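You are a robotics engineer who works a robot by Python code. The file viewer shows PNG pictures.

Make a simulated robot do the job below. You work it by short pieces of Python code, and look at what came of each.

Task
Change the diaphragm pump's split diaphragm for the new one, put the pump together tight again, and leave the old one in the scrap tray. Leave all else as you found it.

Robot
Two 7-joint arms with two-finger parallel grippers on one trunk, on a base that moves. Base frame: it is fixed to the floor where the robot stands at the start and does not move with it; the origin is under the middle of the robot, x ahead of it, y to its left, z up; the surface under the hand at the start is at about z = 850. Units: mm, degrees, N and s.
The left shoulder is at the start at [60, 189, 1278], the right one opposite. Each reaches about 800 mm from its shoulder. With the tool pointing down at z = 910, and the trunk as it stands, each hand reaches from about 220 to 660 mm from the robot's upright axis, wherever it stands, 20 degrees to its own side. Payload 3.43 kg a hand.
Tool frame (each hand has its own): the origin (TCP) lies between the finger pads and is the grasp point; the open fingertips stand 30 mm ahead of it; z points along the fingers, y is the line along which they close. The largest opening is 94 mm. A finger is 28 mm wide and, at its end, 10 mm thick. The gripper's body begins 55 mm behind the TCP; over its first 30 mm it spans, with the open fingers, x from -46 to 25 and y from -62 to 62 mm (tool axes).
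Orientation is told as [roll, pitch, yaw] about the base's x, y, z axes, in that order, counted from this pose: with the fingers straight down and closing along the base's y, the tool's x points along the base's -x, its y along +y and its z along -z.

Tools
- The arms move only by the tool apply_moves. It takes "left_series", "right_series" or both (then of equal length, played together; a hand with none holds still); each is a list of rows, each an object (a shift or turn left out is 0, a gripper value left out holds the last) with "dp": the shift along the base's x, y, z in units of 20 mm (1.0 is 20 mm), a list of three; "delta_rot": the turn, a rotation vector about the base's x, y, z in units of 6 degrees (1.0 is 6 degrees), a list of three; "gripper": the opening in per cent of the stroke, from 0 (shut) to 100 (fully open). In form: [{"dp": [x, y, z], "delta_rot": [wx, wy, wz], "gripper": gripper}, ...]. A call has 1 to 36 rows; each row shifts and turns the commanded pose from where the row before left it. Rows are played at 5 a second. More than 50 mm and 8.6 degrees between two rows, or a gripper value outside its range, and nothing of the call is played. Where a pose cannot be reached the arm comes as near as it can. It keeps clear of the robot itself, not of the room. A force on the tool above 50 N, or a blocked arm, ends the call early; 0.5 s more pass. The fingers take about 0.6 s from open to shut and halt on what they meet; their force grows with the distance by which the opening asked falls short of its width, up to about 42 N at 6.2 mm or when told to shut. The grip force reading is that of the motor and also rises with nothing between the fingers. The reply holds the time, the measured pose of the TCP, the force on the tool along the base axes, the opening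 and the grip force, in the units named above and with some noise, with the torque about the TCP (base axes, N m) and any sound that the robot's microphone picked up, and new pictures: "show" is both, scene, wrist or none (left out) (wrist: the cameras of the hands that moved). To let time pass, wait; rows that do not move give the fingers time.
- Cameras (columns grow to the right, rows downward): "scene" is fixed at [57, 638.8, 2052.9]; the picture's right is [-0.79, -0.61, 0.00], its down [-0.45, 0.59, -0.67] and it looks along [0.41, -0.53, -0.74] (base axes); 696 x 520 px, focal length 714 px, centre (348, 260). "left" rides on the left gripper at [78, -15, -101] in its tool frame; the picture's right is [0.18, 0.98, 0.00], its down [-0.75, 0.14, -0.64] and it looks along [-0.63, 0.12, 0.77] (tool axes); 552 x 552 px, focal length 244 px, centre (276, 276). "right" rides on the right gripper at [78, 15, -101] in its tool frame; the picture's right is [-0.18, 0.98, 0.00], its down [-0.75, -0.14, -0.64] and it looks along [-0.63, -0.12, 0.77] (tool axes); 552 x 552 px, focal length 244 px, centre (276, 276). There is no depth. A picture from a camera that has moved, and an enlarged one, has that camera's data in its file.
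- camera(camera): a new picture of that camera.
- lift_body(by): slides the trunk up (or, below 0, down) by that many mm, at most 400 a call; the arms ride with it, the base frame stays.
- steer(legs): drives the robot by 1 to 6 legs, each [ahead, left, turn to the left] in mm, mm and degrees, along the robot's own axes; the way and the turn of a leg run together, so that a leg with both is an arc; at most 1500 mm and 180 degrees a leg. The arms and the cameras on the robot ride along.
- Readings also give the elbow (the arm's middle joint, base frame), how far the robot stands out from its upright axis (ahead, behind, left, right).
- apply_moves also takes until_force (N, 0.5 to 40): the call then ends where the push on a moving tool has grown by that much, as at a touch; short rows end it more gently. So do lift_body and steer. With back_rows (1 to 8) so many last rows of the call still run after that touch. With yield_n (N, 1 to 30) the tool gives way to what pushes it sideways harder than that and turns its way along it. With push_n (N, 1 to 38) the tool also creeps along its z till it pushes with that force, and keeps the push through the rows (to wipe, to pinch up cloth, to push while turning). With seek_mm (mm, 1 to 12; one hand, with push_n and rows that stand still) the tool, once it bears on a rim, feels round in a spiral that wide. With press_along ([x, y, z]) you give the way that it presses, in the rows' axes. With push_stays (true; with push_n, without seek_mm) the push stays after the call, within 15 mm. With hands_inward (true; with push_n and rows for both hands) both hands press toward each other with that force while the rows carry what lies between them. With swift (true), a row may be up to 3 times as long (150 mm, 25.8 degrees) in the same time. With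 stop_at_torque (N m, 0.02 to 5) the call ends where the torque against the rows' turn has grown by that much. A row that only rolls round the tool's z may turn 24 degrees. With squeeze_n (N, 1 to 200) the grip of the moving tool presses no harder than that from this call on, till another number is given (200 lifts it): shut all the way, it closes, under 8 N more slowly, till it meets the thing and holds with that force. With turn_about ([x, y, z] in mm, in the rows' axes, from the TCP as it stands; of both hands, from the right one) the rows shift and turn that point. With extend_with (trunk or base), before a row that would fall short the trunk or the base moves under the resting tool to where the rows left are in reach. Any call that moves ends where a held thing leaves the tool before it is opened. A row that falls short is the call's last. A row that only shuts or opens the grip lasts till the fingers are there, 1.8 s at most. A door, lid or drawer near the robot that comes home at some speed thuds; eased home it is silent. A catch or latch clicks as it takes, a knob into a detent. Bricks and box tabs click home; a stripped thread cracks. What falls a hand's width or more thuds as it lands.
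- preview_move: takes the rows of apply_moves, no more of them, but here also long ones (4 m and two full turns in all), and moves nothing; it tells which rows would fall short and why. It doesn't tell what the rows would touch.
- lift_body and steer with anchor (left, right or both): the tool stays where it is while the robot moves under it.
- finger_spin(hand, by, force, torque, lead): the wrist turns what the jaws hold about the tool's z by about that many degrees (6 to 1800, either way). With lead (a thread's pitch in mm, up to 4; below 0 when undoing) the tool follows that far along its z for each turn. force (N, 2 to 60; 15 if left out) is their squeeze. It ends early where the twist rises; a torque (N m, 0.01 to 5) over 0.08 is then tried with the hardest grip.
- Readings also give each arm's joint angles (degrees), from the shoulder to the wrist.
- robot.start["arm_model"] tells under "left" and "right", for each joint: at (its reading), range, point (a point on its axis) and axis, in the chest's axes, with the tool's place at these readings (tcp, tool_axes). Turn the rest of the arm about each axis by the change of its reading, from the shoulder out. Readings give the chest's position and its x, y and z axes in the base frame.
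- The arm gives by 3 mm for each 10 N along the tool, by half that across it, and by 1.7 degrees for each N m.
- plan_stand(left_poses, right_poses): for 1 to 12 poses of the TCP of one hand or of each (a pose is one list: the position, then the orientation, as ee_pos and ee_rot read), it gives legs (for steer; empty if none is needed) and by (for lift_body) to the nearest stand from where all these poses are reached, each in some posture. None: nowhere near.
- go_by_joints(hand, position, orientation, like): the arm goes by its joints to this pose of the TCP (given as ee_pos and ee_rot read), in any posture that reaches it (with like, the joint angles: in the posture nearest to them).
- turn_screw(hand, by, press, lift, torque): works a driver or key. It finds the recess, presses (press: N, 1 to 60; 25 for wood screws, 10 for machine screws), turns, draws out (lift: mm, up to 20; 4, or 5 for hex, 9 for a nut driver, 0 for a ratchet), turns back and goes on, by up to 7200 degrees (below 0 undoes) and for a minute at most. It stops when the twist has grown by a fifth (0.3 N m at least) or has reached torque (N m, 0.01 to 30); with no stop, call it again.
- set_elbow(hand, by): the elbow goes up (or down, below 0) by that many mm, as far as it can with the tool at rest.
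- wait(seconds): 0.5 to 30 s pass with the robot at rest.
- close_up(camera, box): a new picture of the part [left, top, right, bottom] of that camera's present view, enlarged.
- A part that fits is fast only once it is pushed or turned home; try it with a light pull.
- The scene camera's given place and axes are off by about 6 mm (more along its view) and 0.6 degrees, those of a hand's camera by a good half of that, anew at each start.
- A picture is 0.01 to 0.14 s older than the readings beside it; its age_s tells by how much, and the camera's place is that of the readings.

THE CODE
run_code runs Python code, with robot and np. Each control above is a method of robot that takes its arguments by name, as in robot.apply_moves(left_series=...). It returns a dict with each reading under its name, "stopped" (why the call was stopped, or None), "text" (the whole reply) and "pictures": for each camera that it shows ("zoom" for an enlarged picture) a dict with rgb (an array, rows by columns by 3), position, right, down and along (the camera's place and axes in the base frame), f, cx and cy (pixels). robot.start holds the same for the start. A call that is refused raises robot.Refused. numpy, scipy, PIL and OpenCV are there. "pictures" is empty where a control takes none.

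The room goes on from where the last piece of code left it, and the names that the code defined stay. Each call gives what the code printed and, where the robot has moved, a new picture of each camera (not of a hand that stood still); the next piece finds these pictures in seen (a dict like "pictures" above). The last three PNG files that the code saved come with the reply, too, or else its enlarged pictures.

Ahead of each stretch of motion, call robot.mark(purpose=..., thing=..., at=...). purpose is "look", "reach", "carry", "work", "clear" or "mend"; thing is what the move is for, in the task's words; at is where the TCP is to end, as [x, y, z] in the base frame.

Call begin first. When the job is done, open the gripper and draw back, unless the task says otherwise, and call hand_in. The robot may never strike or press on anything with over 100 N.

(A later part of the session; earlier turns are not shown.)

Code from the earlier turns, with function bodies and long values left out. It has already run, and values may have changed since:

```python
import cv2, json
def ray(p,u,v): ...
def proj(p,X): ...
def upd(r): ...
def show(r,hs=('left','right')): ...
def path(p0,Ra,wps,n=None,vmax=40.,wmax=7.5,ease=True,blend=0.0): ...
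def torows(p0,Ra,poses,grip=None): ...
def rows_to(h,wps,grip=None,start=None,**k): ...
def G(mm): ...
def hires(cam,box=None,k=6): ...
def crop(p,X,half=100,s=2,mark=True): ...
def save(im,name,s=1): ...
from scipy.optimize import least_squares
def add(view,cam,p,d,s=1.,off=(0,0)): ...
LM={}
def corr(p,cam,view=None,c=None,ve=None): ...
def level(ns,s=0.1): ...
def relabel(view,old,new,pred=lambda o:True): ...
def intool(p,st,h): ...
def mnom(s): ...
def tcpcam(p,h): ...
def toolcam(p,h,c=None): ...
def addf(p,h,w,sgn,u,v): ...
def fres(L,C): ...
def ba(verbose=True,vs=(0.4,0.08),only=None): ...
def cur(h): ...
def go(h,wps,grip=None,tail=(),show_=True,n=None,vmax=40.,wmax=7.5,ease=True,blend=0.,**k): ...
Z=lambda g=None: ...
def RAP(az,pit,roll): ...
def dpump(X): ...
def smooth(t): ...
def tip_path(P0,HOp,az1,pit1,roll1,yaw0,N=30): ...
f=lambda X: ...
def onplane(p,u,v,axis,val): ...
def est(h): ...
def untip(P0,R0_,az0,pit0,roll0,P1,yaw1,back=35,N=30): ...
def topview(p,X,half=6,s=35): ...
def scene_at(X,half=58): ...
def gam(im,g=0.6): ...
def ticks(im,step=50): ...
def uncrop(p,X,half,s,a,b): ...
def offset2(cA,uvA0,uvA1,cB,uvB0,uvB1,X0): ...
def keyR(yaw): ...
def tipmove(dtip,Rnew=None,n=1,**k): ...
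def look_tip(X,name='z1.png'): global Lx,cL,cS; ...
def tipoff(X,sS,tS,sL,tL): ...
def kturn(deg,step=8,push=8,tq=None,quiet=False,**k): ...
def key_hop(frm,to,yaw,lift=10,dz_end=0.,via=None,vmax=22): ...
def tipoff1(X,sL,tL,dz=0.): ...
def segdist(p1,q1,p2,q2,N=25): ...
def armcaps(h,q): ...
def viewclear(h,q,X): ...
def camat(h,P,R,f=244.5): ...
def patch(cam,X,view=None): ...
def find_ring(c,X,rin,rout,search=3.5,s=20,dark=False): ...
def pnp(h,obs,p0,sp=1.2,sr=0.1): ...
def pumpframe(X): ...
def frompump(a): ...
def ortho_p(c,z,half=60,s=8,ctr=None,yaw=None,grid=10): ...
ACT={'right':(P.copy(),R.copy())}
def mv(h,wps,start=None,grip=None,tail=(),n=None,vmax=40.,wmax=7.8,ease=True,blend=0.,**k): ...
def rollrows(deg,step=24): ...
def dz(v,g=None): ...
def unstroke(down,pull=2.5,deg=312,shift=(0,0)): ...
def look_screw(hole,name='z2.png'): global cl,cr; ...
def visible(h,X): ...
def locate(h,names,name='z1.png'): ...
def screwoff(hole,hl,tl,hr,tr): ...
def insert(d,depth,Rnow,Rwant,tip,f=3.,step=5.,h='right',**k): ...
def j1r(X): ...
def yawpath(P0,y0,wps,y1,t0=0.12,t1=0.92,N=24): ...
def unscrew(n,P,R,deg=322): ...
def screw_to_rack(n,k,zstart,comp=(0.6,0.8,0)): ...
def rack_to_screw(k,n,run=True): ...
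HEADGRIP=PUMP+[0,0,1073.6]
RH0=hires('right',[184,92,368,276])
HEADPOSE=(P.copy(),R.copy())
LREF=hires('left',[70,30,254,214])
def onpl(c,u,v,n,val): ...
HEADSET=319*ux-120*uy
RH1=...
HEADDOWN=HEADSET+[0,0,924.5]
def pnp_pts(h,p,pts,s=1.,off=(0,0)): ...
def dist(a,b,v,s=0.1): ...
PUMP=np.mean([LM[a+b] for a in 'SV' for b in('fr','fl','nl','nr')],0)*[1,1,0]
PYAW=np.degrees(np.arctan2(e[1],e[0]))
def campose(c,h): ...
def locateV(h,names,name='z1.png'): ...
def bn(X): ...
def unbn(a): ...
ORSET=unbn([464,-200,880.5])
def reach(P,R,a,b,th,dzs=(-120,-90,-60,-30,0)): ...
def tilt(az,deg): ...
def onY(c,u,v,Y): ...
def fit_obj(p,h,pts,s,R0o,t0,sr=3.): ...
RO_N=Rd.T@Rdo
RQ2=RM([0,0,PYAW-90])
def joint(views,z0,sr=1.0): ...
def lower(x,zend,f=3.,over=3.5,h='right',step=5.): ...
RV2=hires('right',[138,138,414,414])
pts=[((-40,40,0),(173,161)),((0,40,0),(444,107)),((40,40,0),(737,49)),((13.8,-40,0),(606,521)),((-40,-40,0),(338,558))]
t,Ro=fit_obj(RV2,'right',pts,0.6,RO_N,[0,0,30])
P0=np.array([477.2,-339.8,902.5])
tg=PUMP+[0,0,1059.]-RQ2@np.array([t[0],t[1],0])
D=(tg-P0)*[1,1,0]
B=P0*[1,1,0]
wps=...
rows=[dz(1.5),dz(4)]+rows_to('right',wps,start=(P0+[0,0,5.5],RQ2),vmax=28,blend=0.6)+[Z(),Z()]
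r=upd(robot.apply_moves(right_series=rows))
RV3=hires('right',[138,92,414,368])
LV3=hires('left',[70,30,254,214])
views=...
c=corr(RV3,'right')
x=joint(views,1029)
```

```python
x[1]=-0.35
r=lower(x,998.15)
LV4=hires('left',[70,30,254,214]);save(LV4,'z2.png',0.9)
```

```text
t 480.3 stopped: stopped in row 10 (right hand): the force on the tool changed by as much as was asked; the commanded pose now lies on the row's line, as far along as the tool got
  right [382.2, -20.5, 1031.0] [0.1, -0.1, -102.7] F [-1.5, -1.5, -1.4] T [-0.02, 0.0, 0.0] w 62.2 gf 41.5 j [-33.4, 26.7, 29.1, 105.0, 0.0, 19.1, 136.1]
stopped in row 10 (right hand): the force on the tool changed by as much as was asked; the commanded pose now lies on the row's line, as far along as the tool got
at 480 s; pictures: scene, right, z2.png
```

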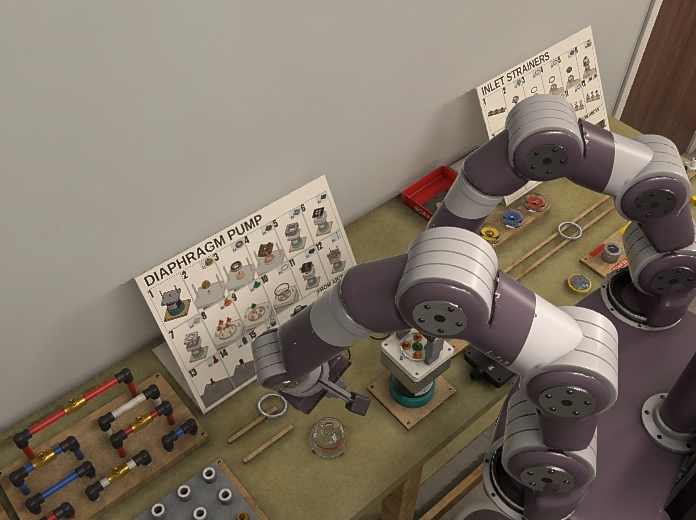

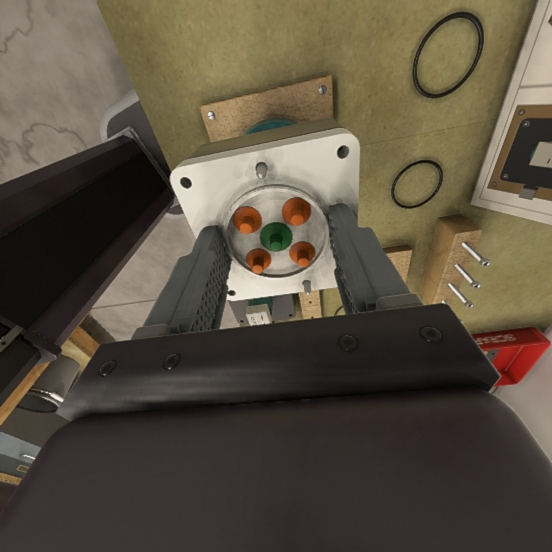

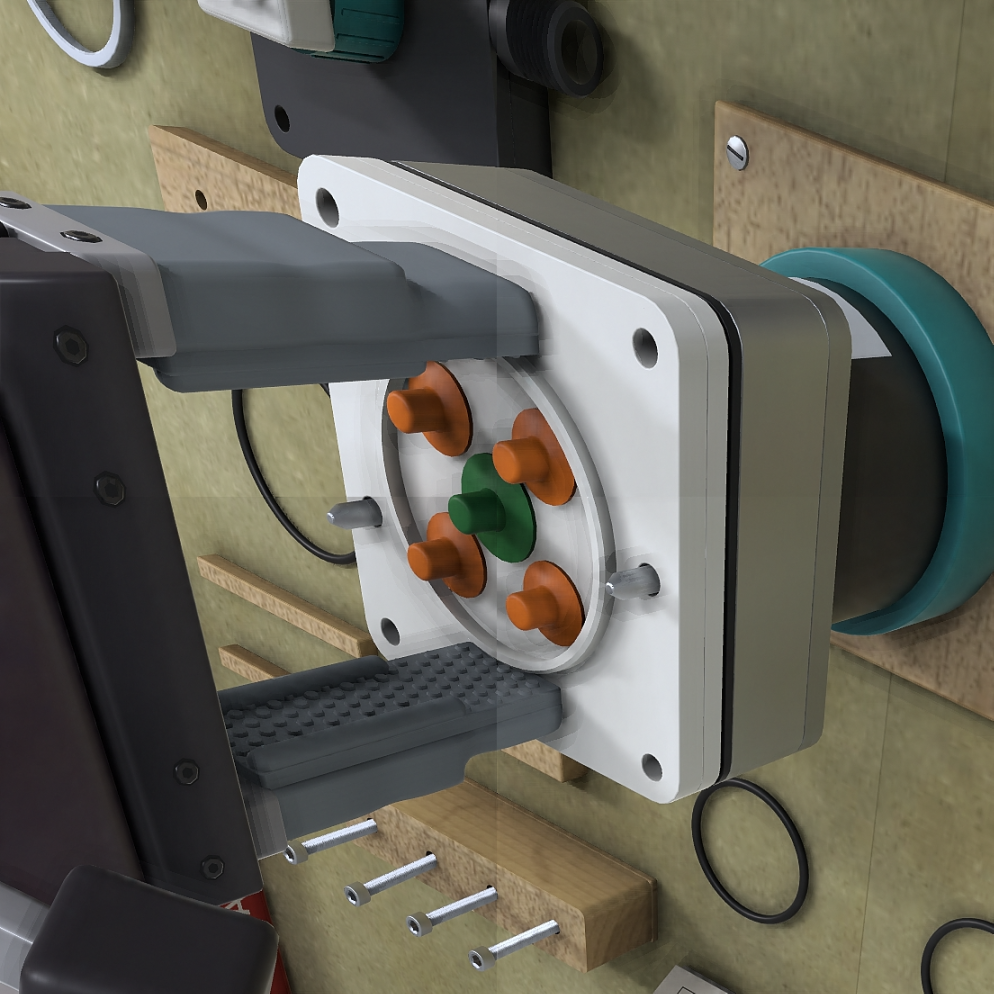

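```python
robot.mark(purpose='work',thing='valve plate',at=(PUMP+[0,0,1028.7]).tolist())
r=upd(robot.apply_moves(right_series=[dz(-1)]*5,until_force=8));show(r,('right',))
LV4=hires('left',[70,30,254,214]);save(LV4,'z2.png',0.9)
c=corr(LV4,'left')
```

```text
t 482.1 stopped: stopped in row 5 (right hand): the force on the tool changed by as much as was asked; the commanded pose now lies on the row's line, as far along as the tool got
  right [382.8, -20.4, 1028.2] [0.1, -0.1, -102.7] F [0.5, -1.2, -0.3] T [-0.03, -0.04, -0.02] w 62.2 gf 42.0 j [-33.4, 27.0, 29.2, 104.8, 0.0, 18.9, 136.1]
at 482 s; pictures: scene, z2.png
```

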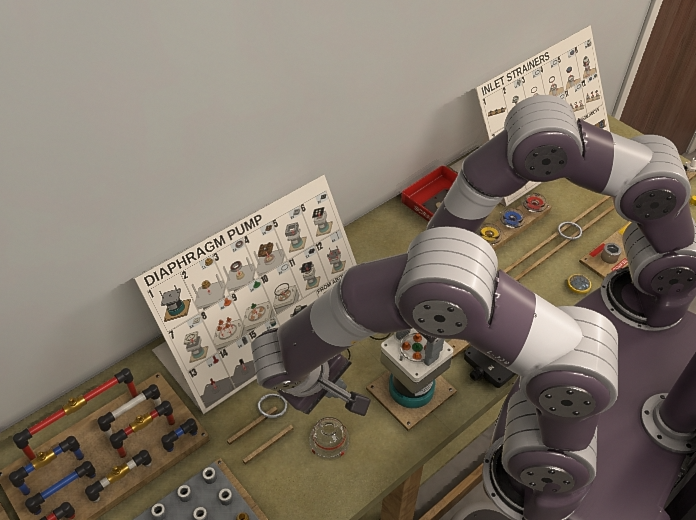

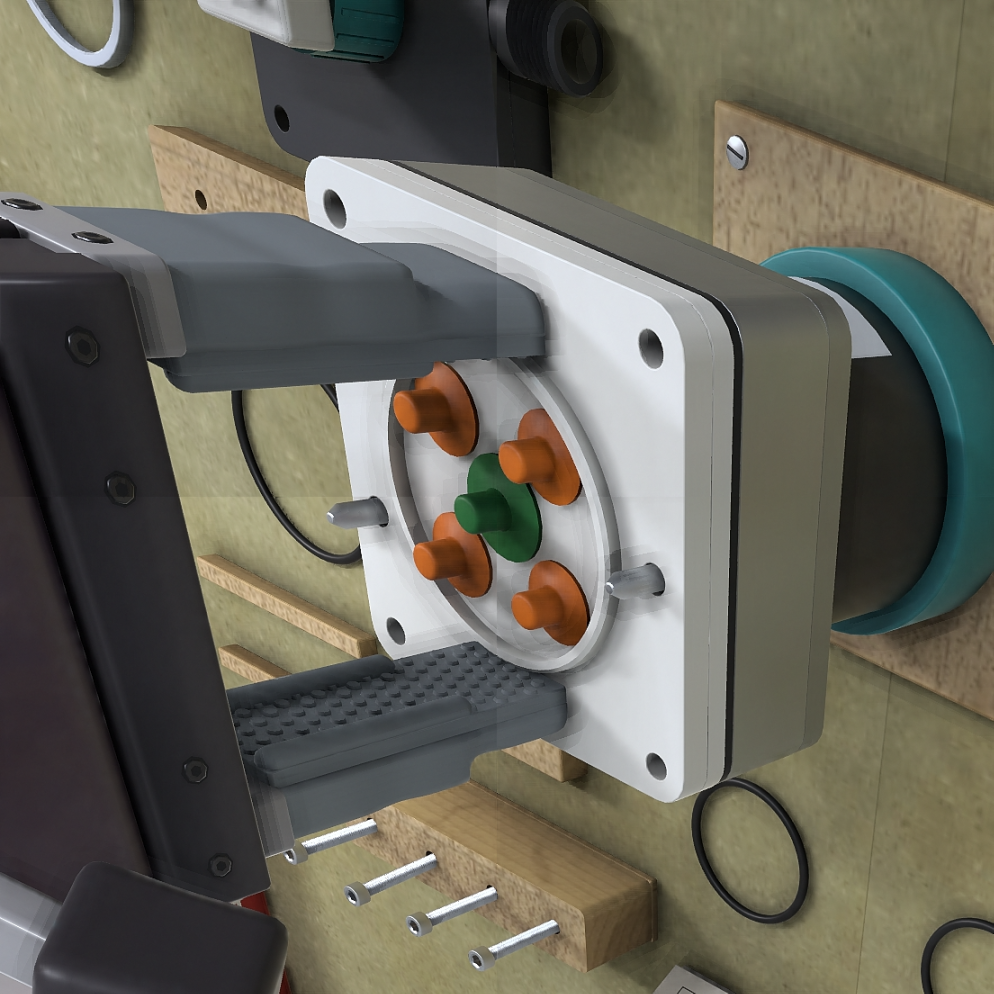

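```python
v4=[(LV4,'left',0.9,views[0][3],[((-40,-40,0),(335,209)),((-40,40,0),(651,348)),((40,40,0),(656,766)),((40,-40,0),(396,631))])]
x4=joint(v4,998)
print(r['text'])
```

```text
object in pump frame [  0.2   -0.08 996.73] turned [-0.16 -0.05  0.03] +- [0.34 0.84 0.81 0.26 0.26 0.16] 
 res [-0.9 -0.7  1.   0.8 -0.3 -0.4 -0.2  0.2  0.1 -0.  -0.2  0.   0.2  0.  -0.1 -0.  -0.6 -0.1  0.8  0.3 -0.  -0.7 -0.2 -0.1  0. ]
t: 482.1
left_ee_pos: [405.2, 200.7, 1139.0]
left_ee_rot: [-27.8, -3.9, -7.8]
left_force: [-0.9, 0.4, 0.5]
left_wrist_torque: [0.02, -0.01, 0.03]
left_width: 3.0
left_finger_force: 42.4
left_joint angles: [22.8, 5.3, 40.3, 99.3, 33.4, 51.9, -56.3]
left_elbow: [230.3, 226.1, 1523.3]
right_ee_pos: [382.8, -20.4, 1028.2]
right_ee_rot: [0.1, -0.1, -102.7]
right_force: [0.5, -1.2, -0.3]
right_wrist_torque: [-0.03, -0.04, -0.02]
right_width: 62.2
right_finger_force: 42.0
right_joint angles: [-33.4, 27.0, 29.2, 104.8, 0.0, 18.9, 136.1]
right_elbow: [280.4, -91.1, 1476.3]
right joints allow a turn about the tool's z of: [30.0, -300.0]
trunk travel left (down, up): [-850.0, 140.0]
robot x, y, heading: [36.1, -21.0, 0.1]
stands out: [425.0, 248.0, 381.0, 279.0]
chest position: [35.2, -21.8, 1277.4]
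chest axes: [[1.0, 0.0, -0.0013], [0.0, 1.0, -0.0007], [0.0013, 0.0007, 1.0]]
stopped in row 5 (right hand): the force on the tool changed by as much as was asked; the commanded pose now lies on the row's line, as far along as the tool got
at 482 s; pictures: none, as the robot has not moved
```

```python
P0=PUMP+[0,0,1028.2];ACT['right']=(P0,RQ2)
tg=ORSET+[0,0,10.];D=(tg-P0)*[1,1,0];B=P0*[1,1,0]
wps=[(B+[0,0,1052],RQ2),(B+D*0.1+[0,0,1064],RQ2),(B+D*0.45+[0,0,1050],RQ2),(B+D*0.95+[0,0,935],RQ2),(tg,RQ2)]
rows=rows_to('right',wps,start=(P0,RQ2),vmax=36,blend=0.6,grip=G(77))+[Z(),Z()]
print(len(rows),robot.preview_move(right_series=rows)['text'])
robot.mark(purpose='clear',thing='valve plate',at=(B+[0,0,1052]).tolist())
r=upd(robot.apply_moves(right_series=[Z(G(77))]));
robot.mark(purpose='reach',thing='O-ring',at=ORSET.tolist())
r=upd(robot.apply_moves(right_series=rows));show(r,('right',));ACT['right']=(tg,RQ2)
RO2=hires('right',[138,92,414,368]);save(RO2,'z1.png',0.6)
LV5=hires('left',[70,30,254,214]);save(LV5,'z2.png',0.9)
```

```text
14 every row is in reach
t 485.6 stopped: None
  right [406.8, -295.9, 890.2] [-0.1, 0.0, -102.7] F [-0.4, -0.4, -0.2] T [-0.02, 0.02, 0.0] w 76.7 gf 0.2 j [15.2, 47.1, 37.9, 92.4, 0.9, 2.6, 86.6]
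at 486 s; pictures: scene, right, z1.png, z2.png
```

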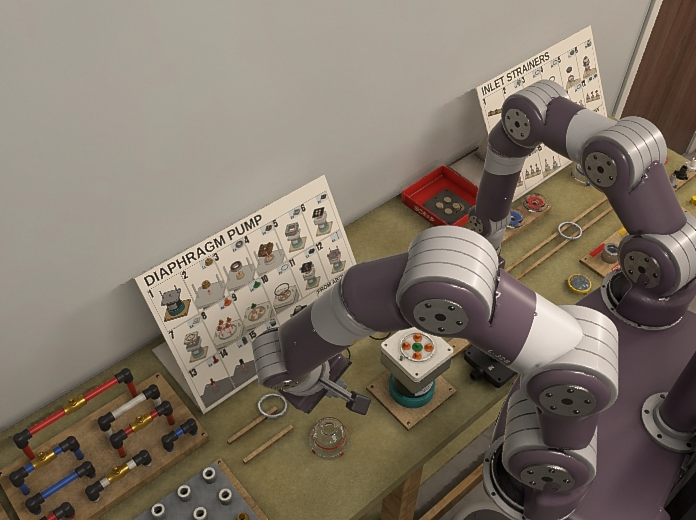

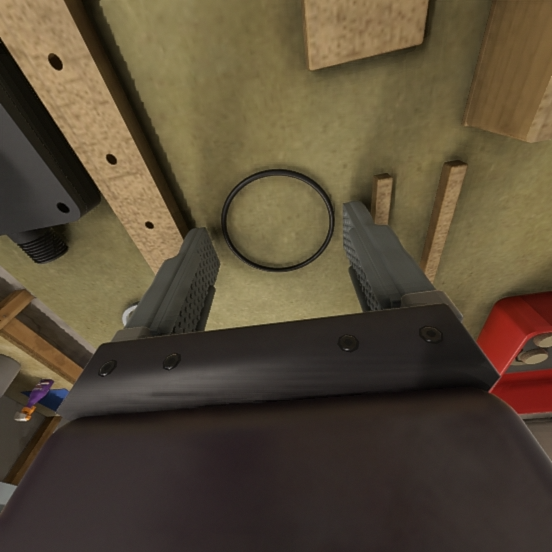

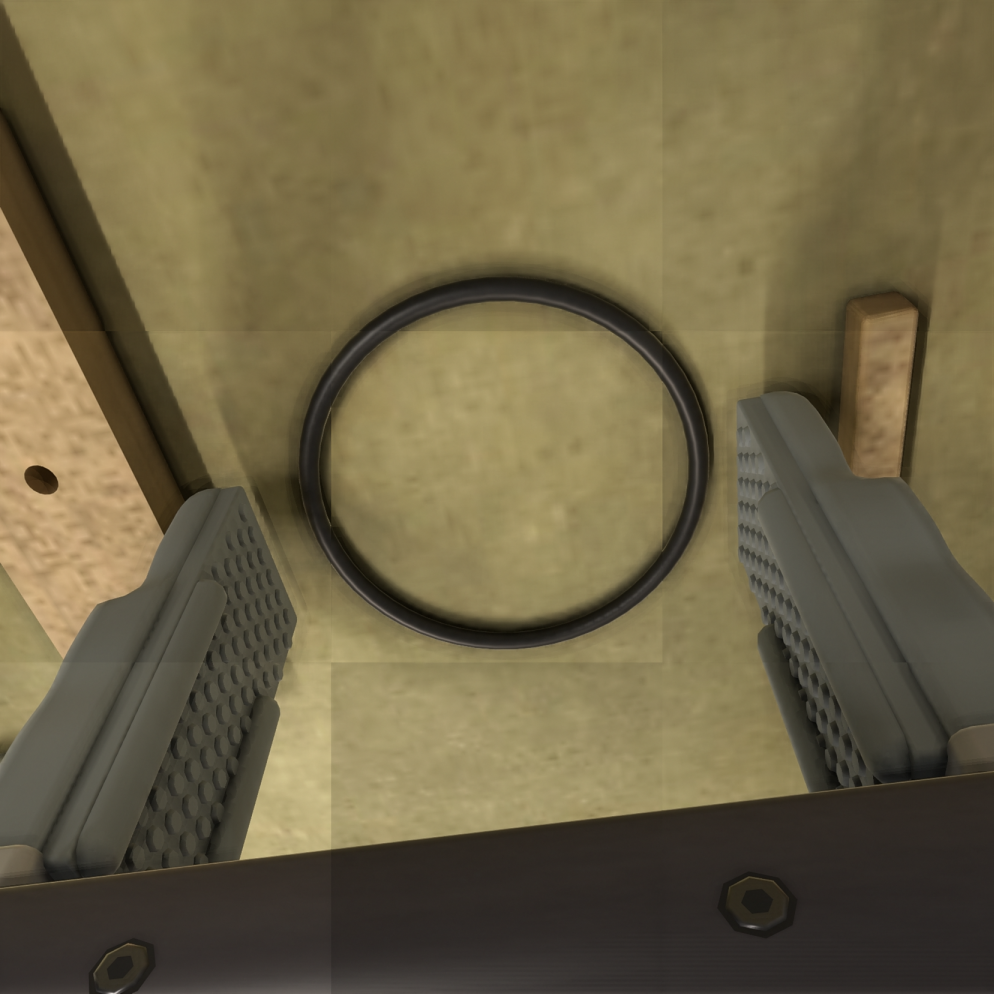

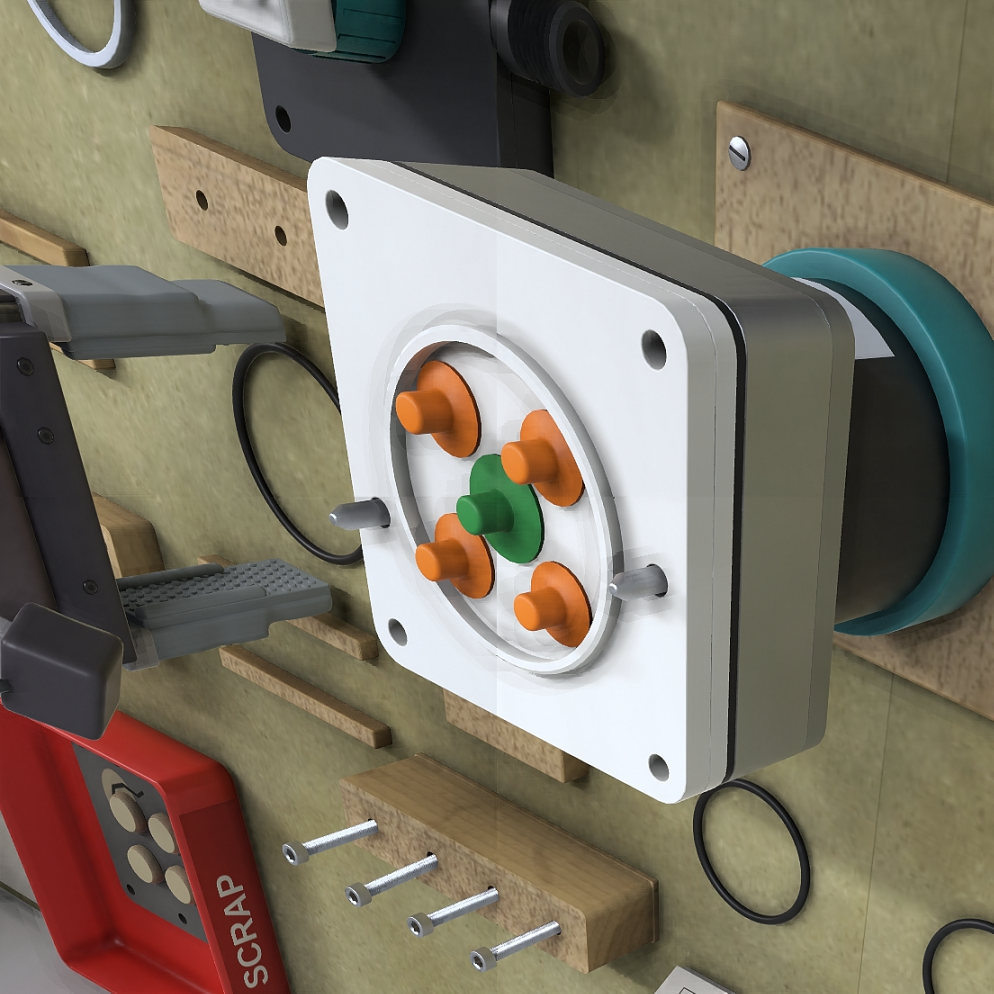

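```python
from scipy.ndimage import map_coordinates,gaussian_filter
from scipy.optimize import minimize
def ring_edges(c,C,Rr,rad=33.25,angs=np.arange(0,360,8)):
    g=gaussian_filter(c['rgb'].astype(float).mean(2),1.0);pts=[]
    for a in np.radians(angs):
        e=Rr@np.array([np.cos(a),np.sin(a),0]);rs=np.linspace(rad-5,rad+5,101)
        uv=np.array([proj(c,C+e*q) for q in rs])-0.5
        val=map_coordinates(g,[uv[:,1],uv[:,0]],order=1)
        dv=np.gradient(val);i0=np.argmin(dv[:55]);i1=45+np.argmax(dv[45:])
        pts.append((a,rs[i0],rs[i1],uv[(i0+i1)//2]+0.5))
    return pts
def fit_ring(c,C,Rr,angs=np.arange(0,360,8),rad=33.25,name=None):
    for it in range(3):
        pts=ring_edges(c,C,Rr,rad,angs);uv=[p[3] for p in pts]
        def f(x):
            out=[]
            for q in uv:
                o,d=ray(c,*q);n=Rr[:,2];X=o+d*((x-o)@n)/(d@n);out.append(np.linalg.norm(X-x)-rad)
            return out
        o=least_squares(f,C,loss='soft_l1',f_scale=0.15);C=o.x
    if name:
        im=c['rgb'].copy()
        for q in uv: cv2.circle(im,(int(q[0]),int(q[1])),3,(255,0,0),-1)
        save(im,name,0.6)
    print('ring',C,'rms',np.std(o.fun),'cord',np.median([p[2]-p[1] for p in pts]));return C
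tc=toolcam(RO2,'right')
Cr=fit_ring(tc,np.array([1,1,38.5]),np.eye(3),name='z1.png')
```

```text
ring [ 0.65  1.7  39.94] rms 0.3783255882096608 cord 4.099999999999998
at 486 s; pictures: z1.png
```

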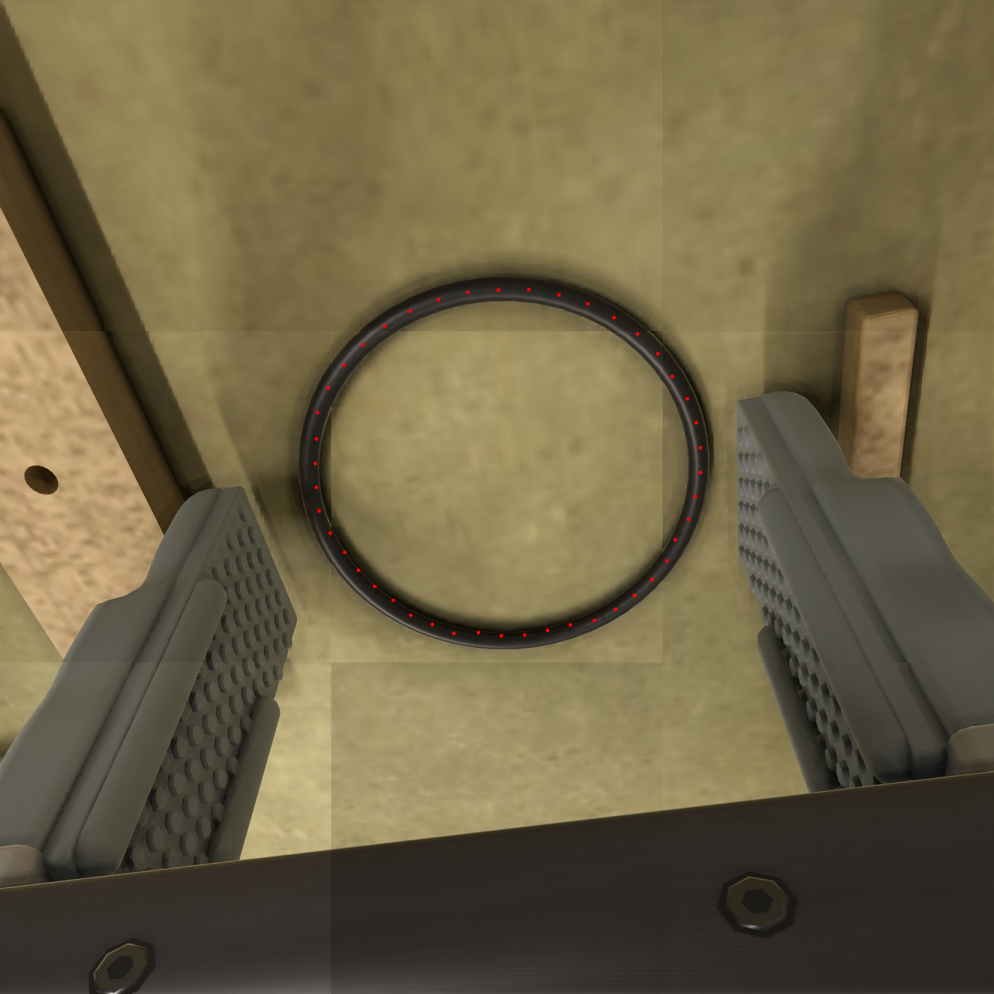

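```python
d=RQ2@np.array([0.6,1.8,0])
rows=[{'dp':[d[0]/20,d[1]/20,-3/20]},dz(-3.5),dz(-2),dz(-1.2),dz(-0.8),dz(-0.8),dz(-0.8),dz(-0.8),dz(-0.8)]
r=upd(robot.apply_moves(right_series=rows,until_force=2.5));show(r,('right',))
if r['stopped']:
    r=upd(robot.apply_moves(right_series=[dz(0.2),Z(0),Z()],squeeze_n=22));show(r,('right',))
RO3=hires('right',[138,92,414,368]);save(RO3,'z1.png',0.6)
Cr=fit_ring(toolcam(RO3,'right'),np.array([0,0,29.]),np.eye(3),angs=np.r_[-56:57:8,124:237:8])
```

```text
t 487.8 stopped: stopped in row 9 (right hand): the force on the tool changed by as much as was asked; the commanded pose now lies on the row's line, as far along as the tool got
  right [409.8, -295.0, 880.0] [0.0, 0.0, -102.7] F [0.0, -0.2, -1.2] T [0.04, -0.04, 0.01] w 76.7 gf 0.1 j [14.9, 49.2, 37.9, 90.6, 1.1, 2.2, 86.7]
t 489.5 stopped: None
  right [409.6, -293.4, 879.6] [-0.2, 0.0, -102.7] F [0.2, 0.2, 0.5] T [-0.02, 0.04, -0.04] w 69.5 gf 19.6 j [14.8, 49.3, 37.8, 90.6, 0.4, 2.5, 87.5]
ring [-0.93  0.54 28.87] rms 0.48021489435466136 cord 4.049999999999999
at 490 s; pictures: scene, right, z1.png
```

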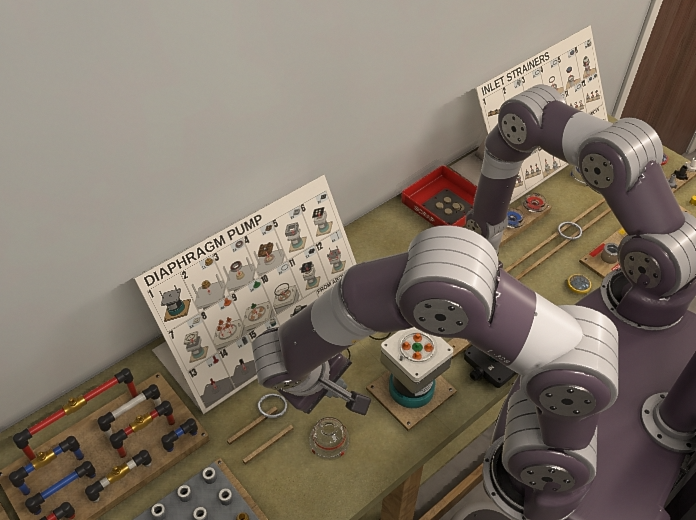

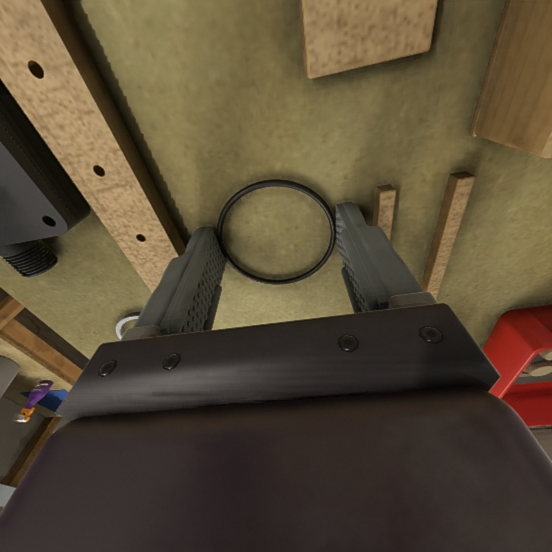

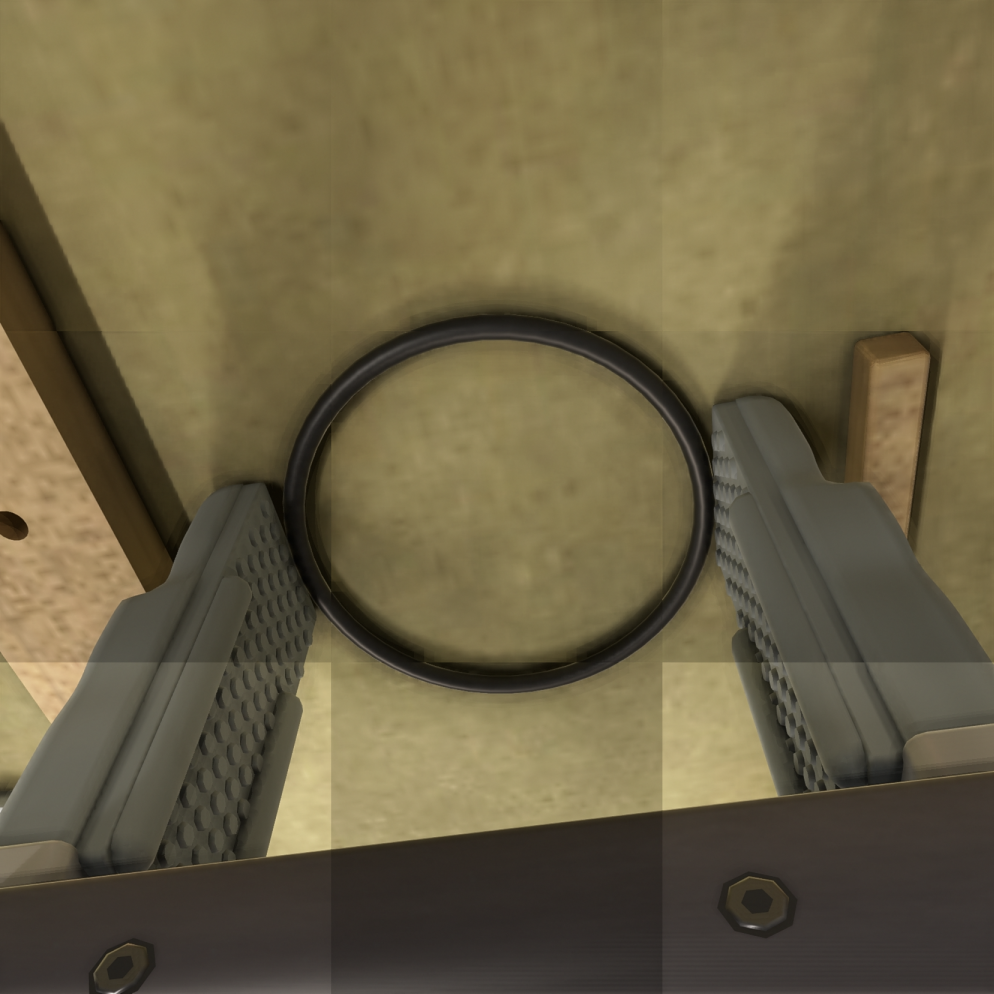

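```python
P0=ORSET+d+[0,0,-0.8]
tg=PUMP+[0,0,1043.]-RQ2@np.array([-0.9,0,0])
D=(tg-P0)*[1,1,0];B=P0*[1,1,0]
wps=[(P0+[0,0,25],RQ2),(B+D*0.06+[0,0,950],RQ2),(B+D*0.45+[0,0,1052],RQ2),(B+D*0.9+[0,0,1060],RQ2),(tg,RQ2)]
rows=[dz(1.5),dz(4)]+rows_to('right',wps,start=(P0+[0,0,5.5],RQ2),vmax=30,blend=0.6)+[Z(),Z()]
print(len(rows),robot.preview_move(right_series=rows)['text'])
robot.mark(purpose='carry',thing='O-ring onto the valve plate',at=(PUMP+[0,0,1028.7]).tolist())
r=upd(robot.apply_moves(right_series=rows));show(r,('right',));ACT['right']=(tg,RQ2)
RO4=hires('right',[138,92,414,368]);save(RO4,'z1.png',0.6)
LO4=hires('left',[70,30,254,214]);save(LO4,'z2.png',0.9)
```

```text
18 every row is in reach
t 493.8 stopped: None
  right [381.1, -19.8, 1043.4] [-0.2, 0.0, -102.7] F [0.6, -0.5, 0.8] T [0.02, -0.02, 0.02] w 69.5 gf 19.6 j [-33.5, 24.3, 29.6, 104.7, 0.4, 21.4, 135.9]
at 494 s; pictures: scene, right, z1.png, z2.png
```

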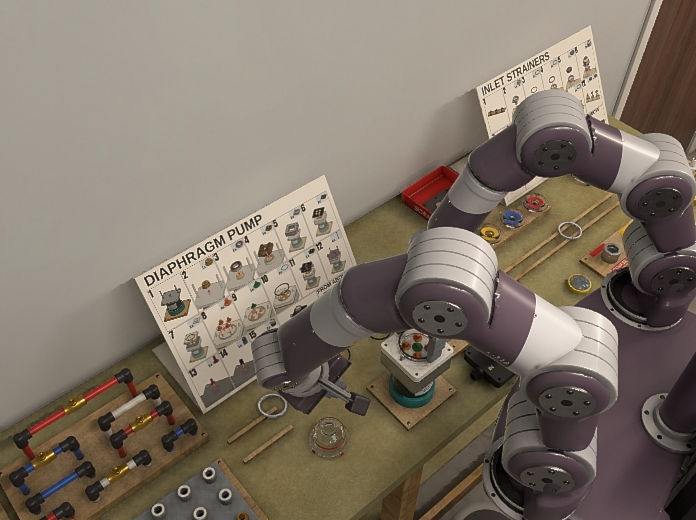

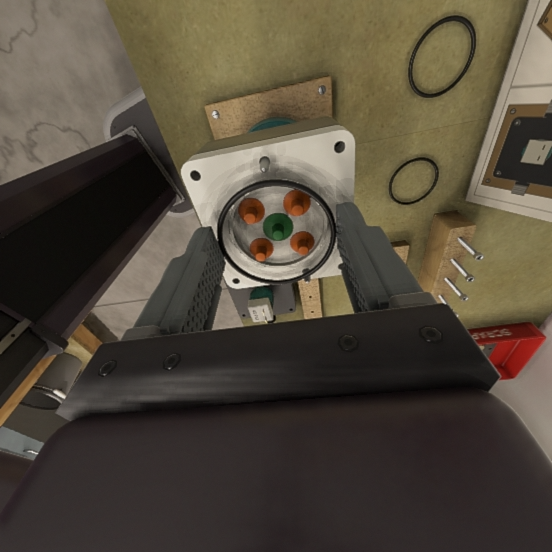

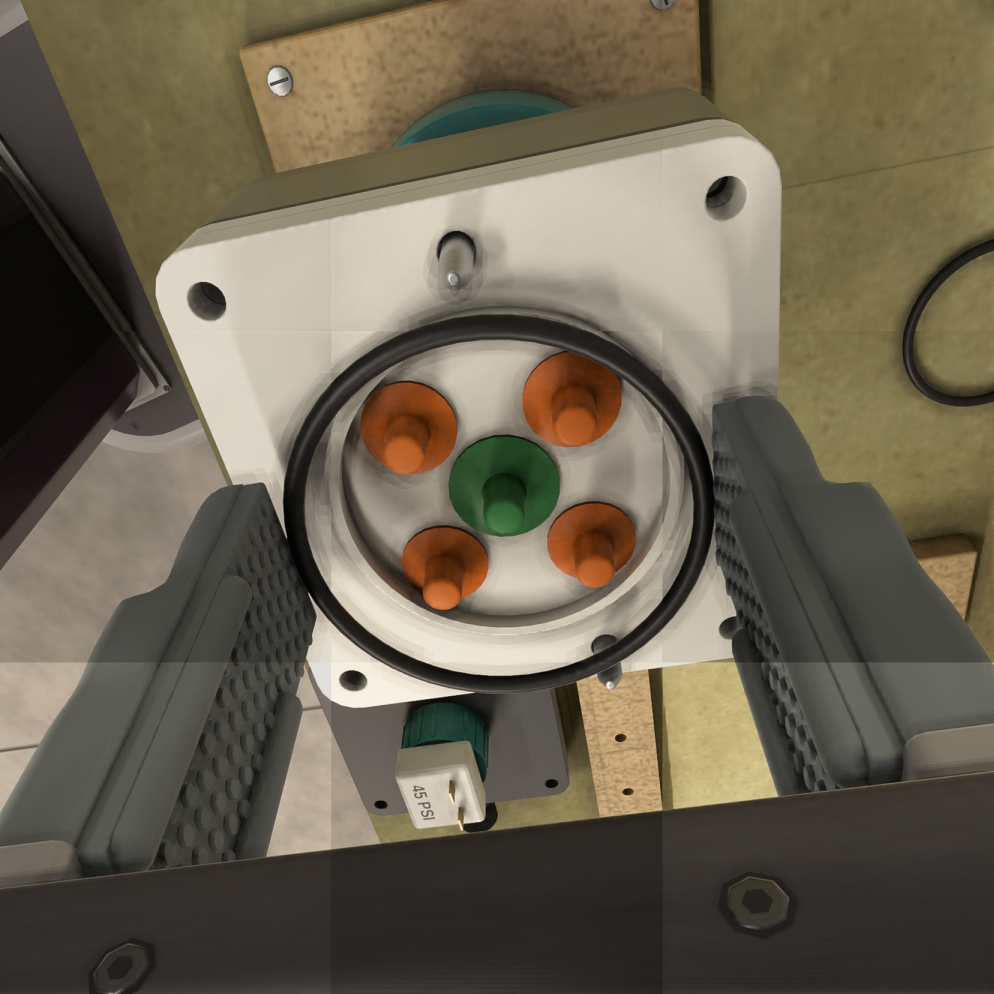

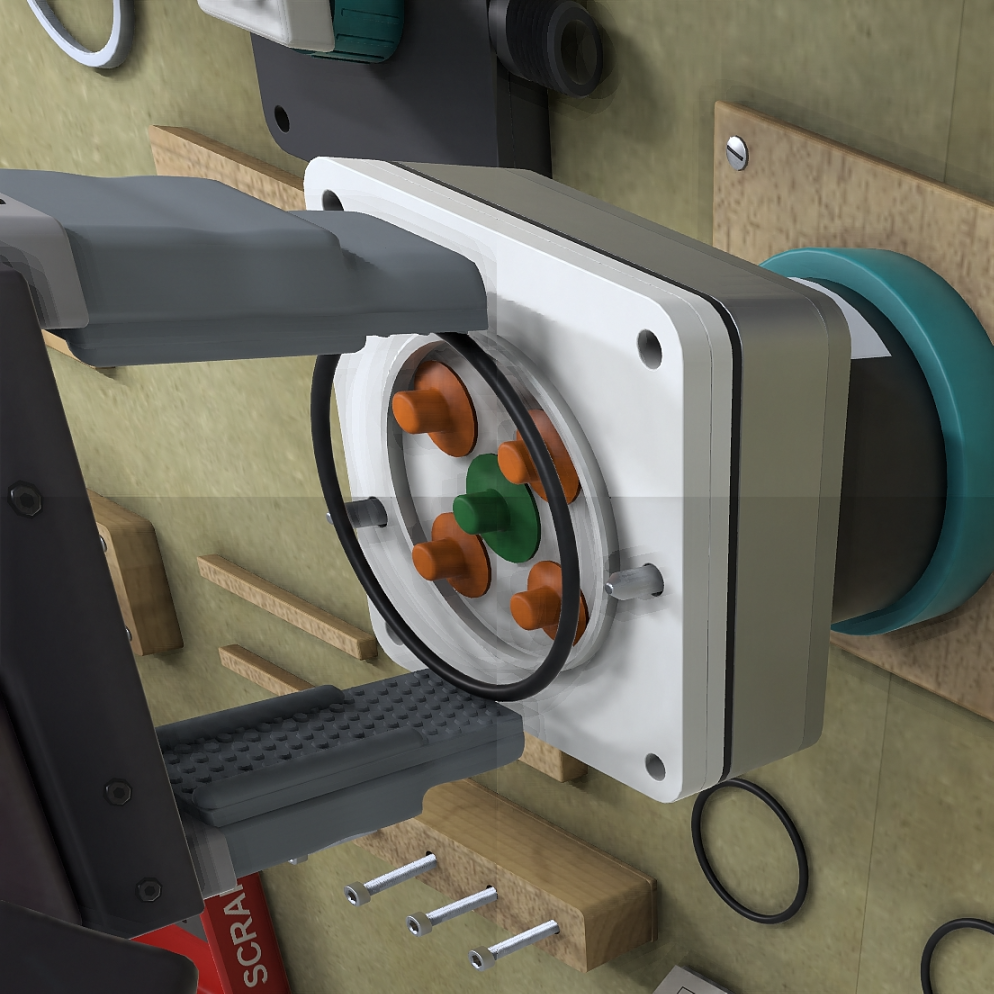

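```python
pts=[((-40,40,0),(207,301)),((40,40,0),(726,198)),((-40,-40,0),(353,681))]
tc=toolcam(RO4,'right')
obs=[]
for m,q in pts+[((40,-40,0),(729,628))]:
    obs.append((m,q))
t,Ro=fit_obj(RO4,'right',obs[:3],0.6,RO_N,[0,0,45],sr=0.3)
t,Ro=fit_obj(RO4,'right',obs,0.6,RO_N,[0,0,45],sr=0.3)
Cr=fit_ring(tc,np.array([-0.5,0,29.]),np.eye(3),angs=np.r_[-56:57:8,124:150:8,180:237:8],name='z1.png')
# outer edge of ring by hand-picked extreme points
for q in [(500,313),(500,339),(500,675),(500,693)]:
    o,dd=ray(tc,(q[0]+.5)/.6,(q[1]+.5)/.6);print(q,o+dd*(28.7-o[2])/dd[2])
```

```text
in tool: at [-1.45  0.99 44.2 ] turned [ 0.01 -0.08  0.06] res [-0.2  0.2  0.1 -0.   0.  -0.3]
in tool: at [-1.56  0.81 44.48] turned [ 0.18 -0.08  0.26] res [-0.3 -0.5 -1.3  2.  -2.2 -0.9  4.3 -1.3]
ring [-0.43  0.17 27.09] rms 0.2594046518670066 cord 3.4999999999999964
(500, 313) [33.47  6.68 28.7 ]
(500, 339) [29.9   6.02 28.7 ]
(500, 675) [-32.39  -5.48  28.7 ]
(500, 693) [-36.88  -6.31  28.7 ]
at 494 s; pictures: z1.png
```

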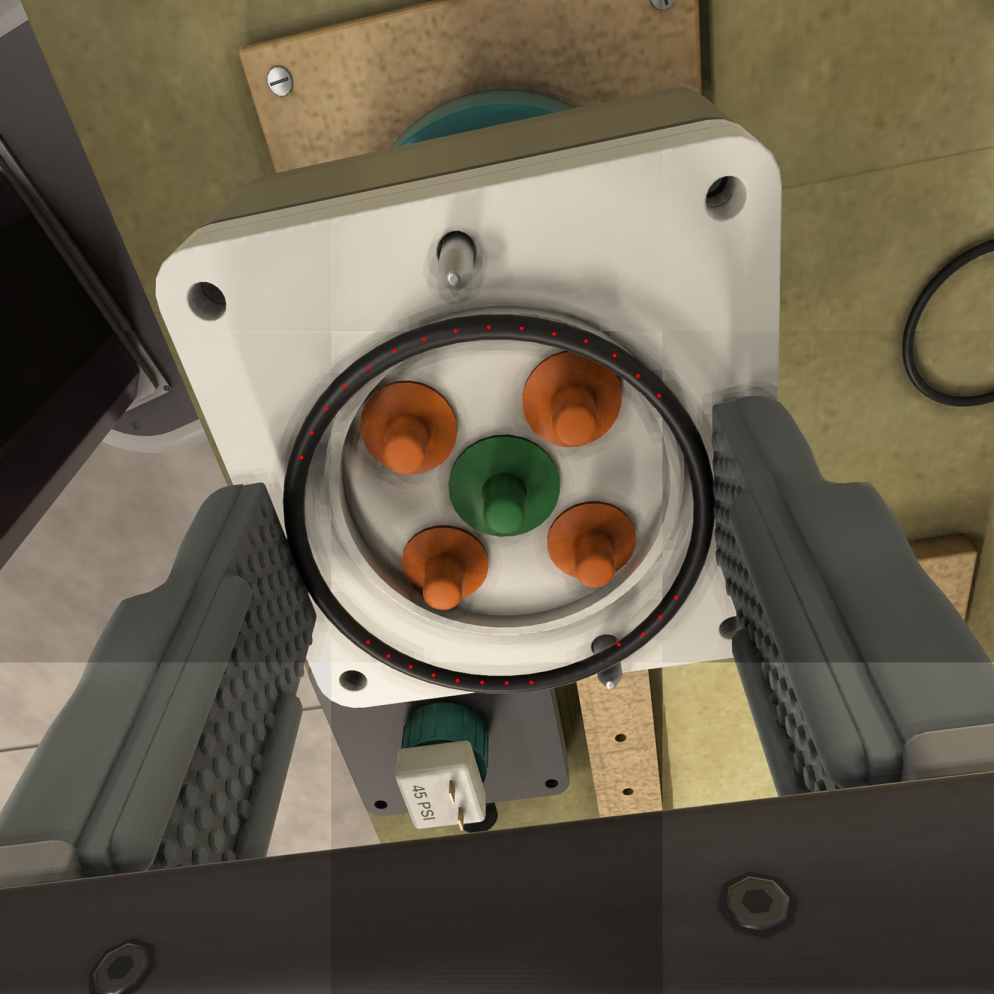

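```python
d=RQ2@np.array([-0.3,0.85,0])
rows=[{'dp':[d[0]/20,d[1]/20,-3/20]},dz(-4),dz(-3),dz(-1.5),dz(-1.2),dz(-1),dz(-0.8),dz(-0.8),dz(-0.8),dz(-0.8),dz(-0.8)]
r=upd(robot.apply_moves(right_series=rows,until_force=2.5));show(r,('right',))
RO5=hires('right',[138,92,414,368]);save(RO5,'z1.png',0.6)
LO5=hires('left',[70,30,254,214]);save(LO5,'z2.png',0.9)
```

```text
t 495.9 stopped: stopped in row 8 (right hand): the force on the tool changed by as much as was asked; the commanded pose now lies on the row's line, as far along as the tool got
  right [382.2, -20.8, 1029.4] [-0.2, 0.0, -102.6] F [-1.4, -0.8, 0.8] T [0.01, 0.05, 0.03] w 69.5 gf 19.5 j [-33.4, 26.4, 30.3, 103.6, 0.5, 19.9, 135.6]
at 496 s; pictures: scene, right, z1.png, z2.png
```

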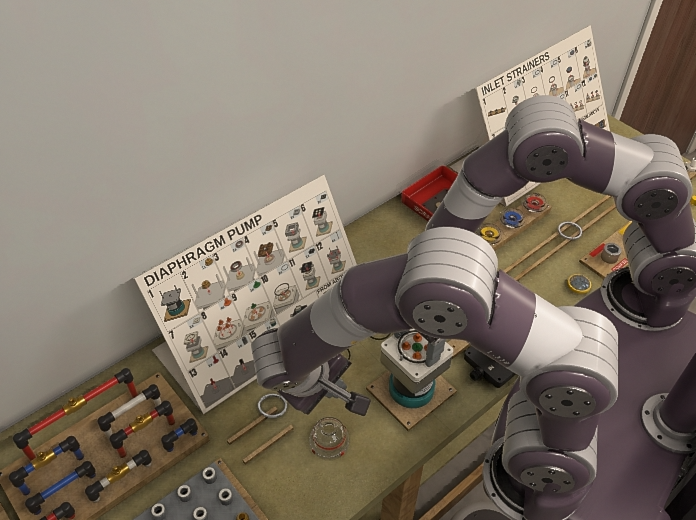

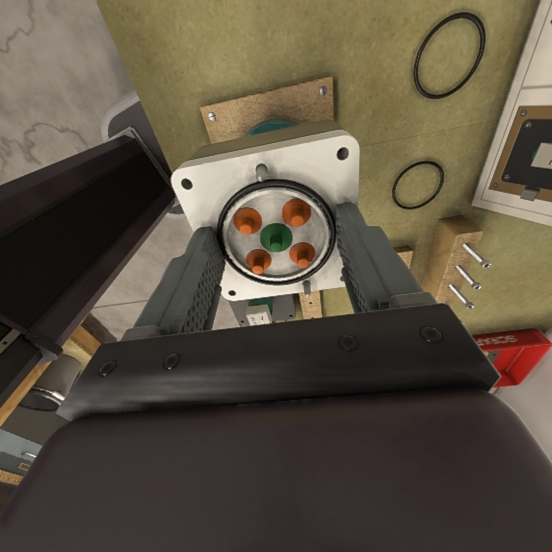

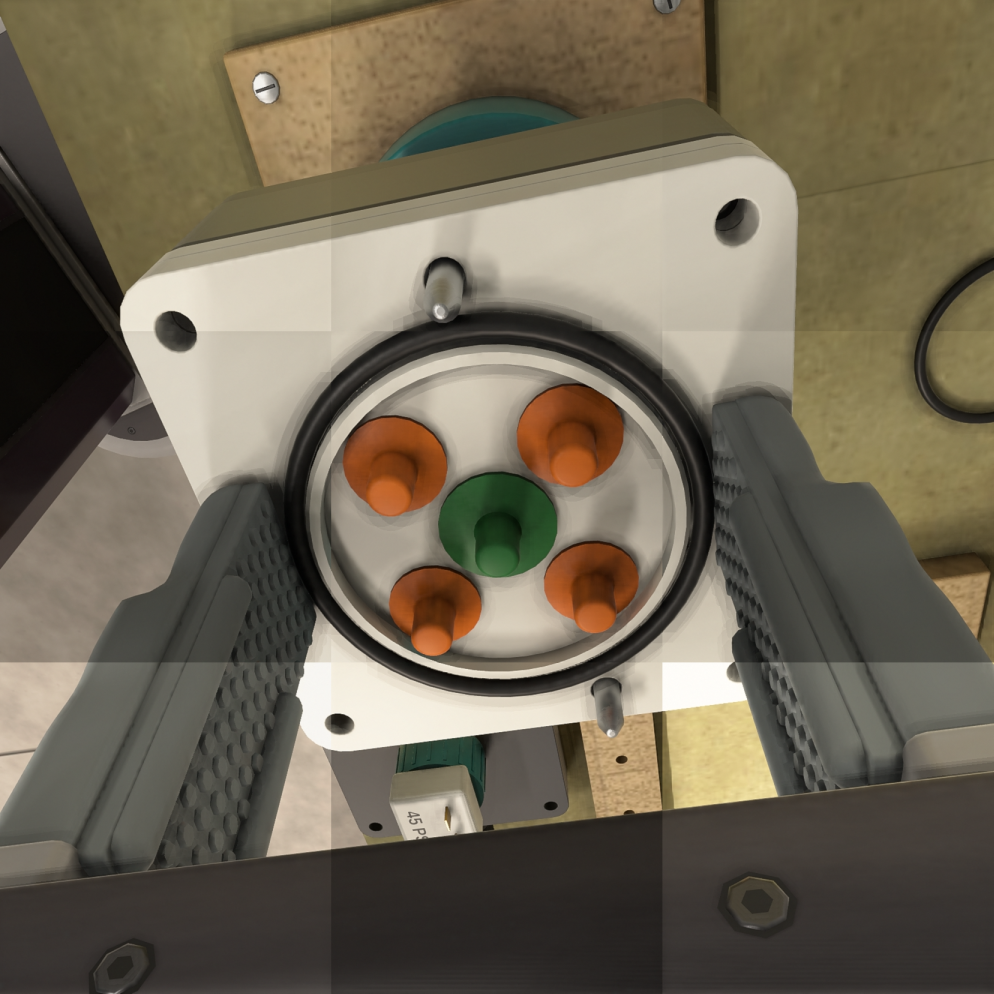

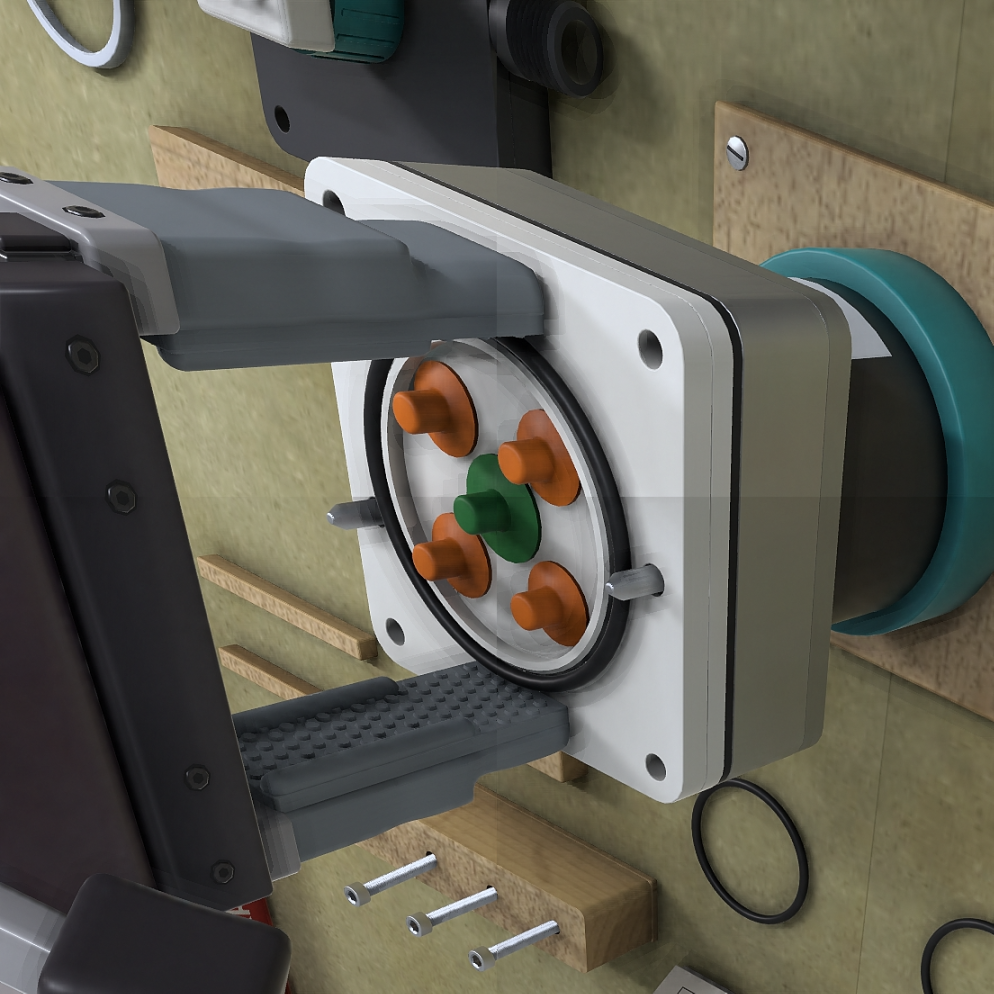

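```python
def j1r(X): return -np.degrees(np.arctan2(X[1]+209.5,X[0]-96))
P0=PUMP+[0,0,1028.7]
tg=HEADDOWN+[0,0,62.];D=(tg-P0)*[1,1,0];B=P0*[1,1,0]
w=yawpath(P0,PYAW-90,[B+[0,0,1055],B+D*0.12+[0,0,1072],B+D*0.6+[0,0,1062],B+D*0.97+[0,0,1020],tg],PYAW,0.12,0.88)
ps=path(P0,RQ2,w,vmax=30,wmax=8,blend=0.6)
print(len(ps))
rows=torows(P0,RQ2,ps,np.r_[G(77),G(77),G(77),np.linspace(G(77),G(50),len(ps)-3)])
print(robot.preview_move(right_series=rows+[dz(-20)]*3)['text'])
print([round(min(dpump(q+Q@np.array([a,b,c])) for a in(-14,14) for b,c in((-48,30),(48,30),(-38,30),(38,30)))) for q,Q in ps])
save(RH0,'z1.png',0.6);print(RH0['rgb'].shape, RH1['rgb'].shape);save(RH1,'z2.png',0.6);save(LREF,'z3.png',0.9)
print(HEADGRIP,HEADPOSE,HEADSET)
```

```text
15
right hand would fall short: row 13, 14, 15, 16, 17, 18 (row 13: the arm would meet the robot's body; short by 6.0 mm and 2.0 degrees; another posture of the arm reaches the last pose; with extend_with the robot looks for a place from which the rows are in reach)
[0, 9, 8, 0, 3, 13, 11, 13, 15, 24, 35, 49, 63, 73, 79]
(1104, 1104, 3) (1656, 1656, 3)
[ 382.3   -22.71 1073.6 ] (array([ 381.98,  -22.6 , 1073.8 ]), array([[-0.98,  0.22,  0.  ],
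       [ 0.22,  0.98, -0.  ],
       [-0.  , -0.  , -1.  ]])) [ 285.52 -186.11    0.  ]
at 496 s; pictures: scene, z1.png, z2.png, z3.png
```

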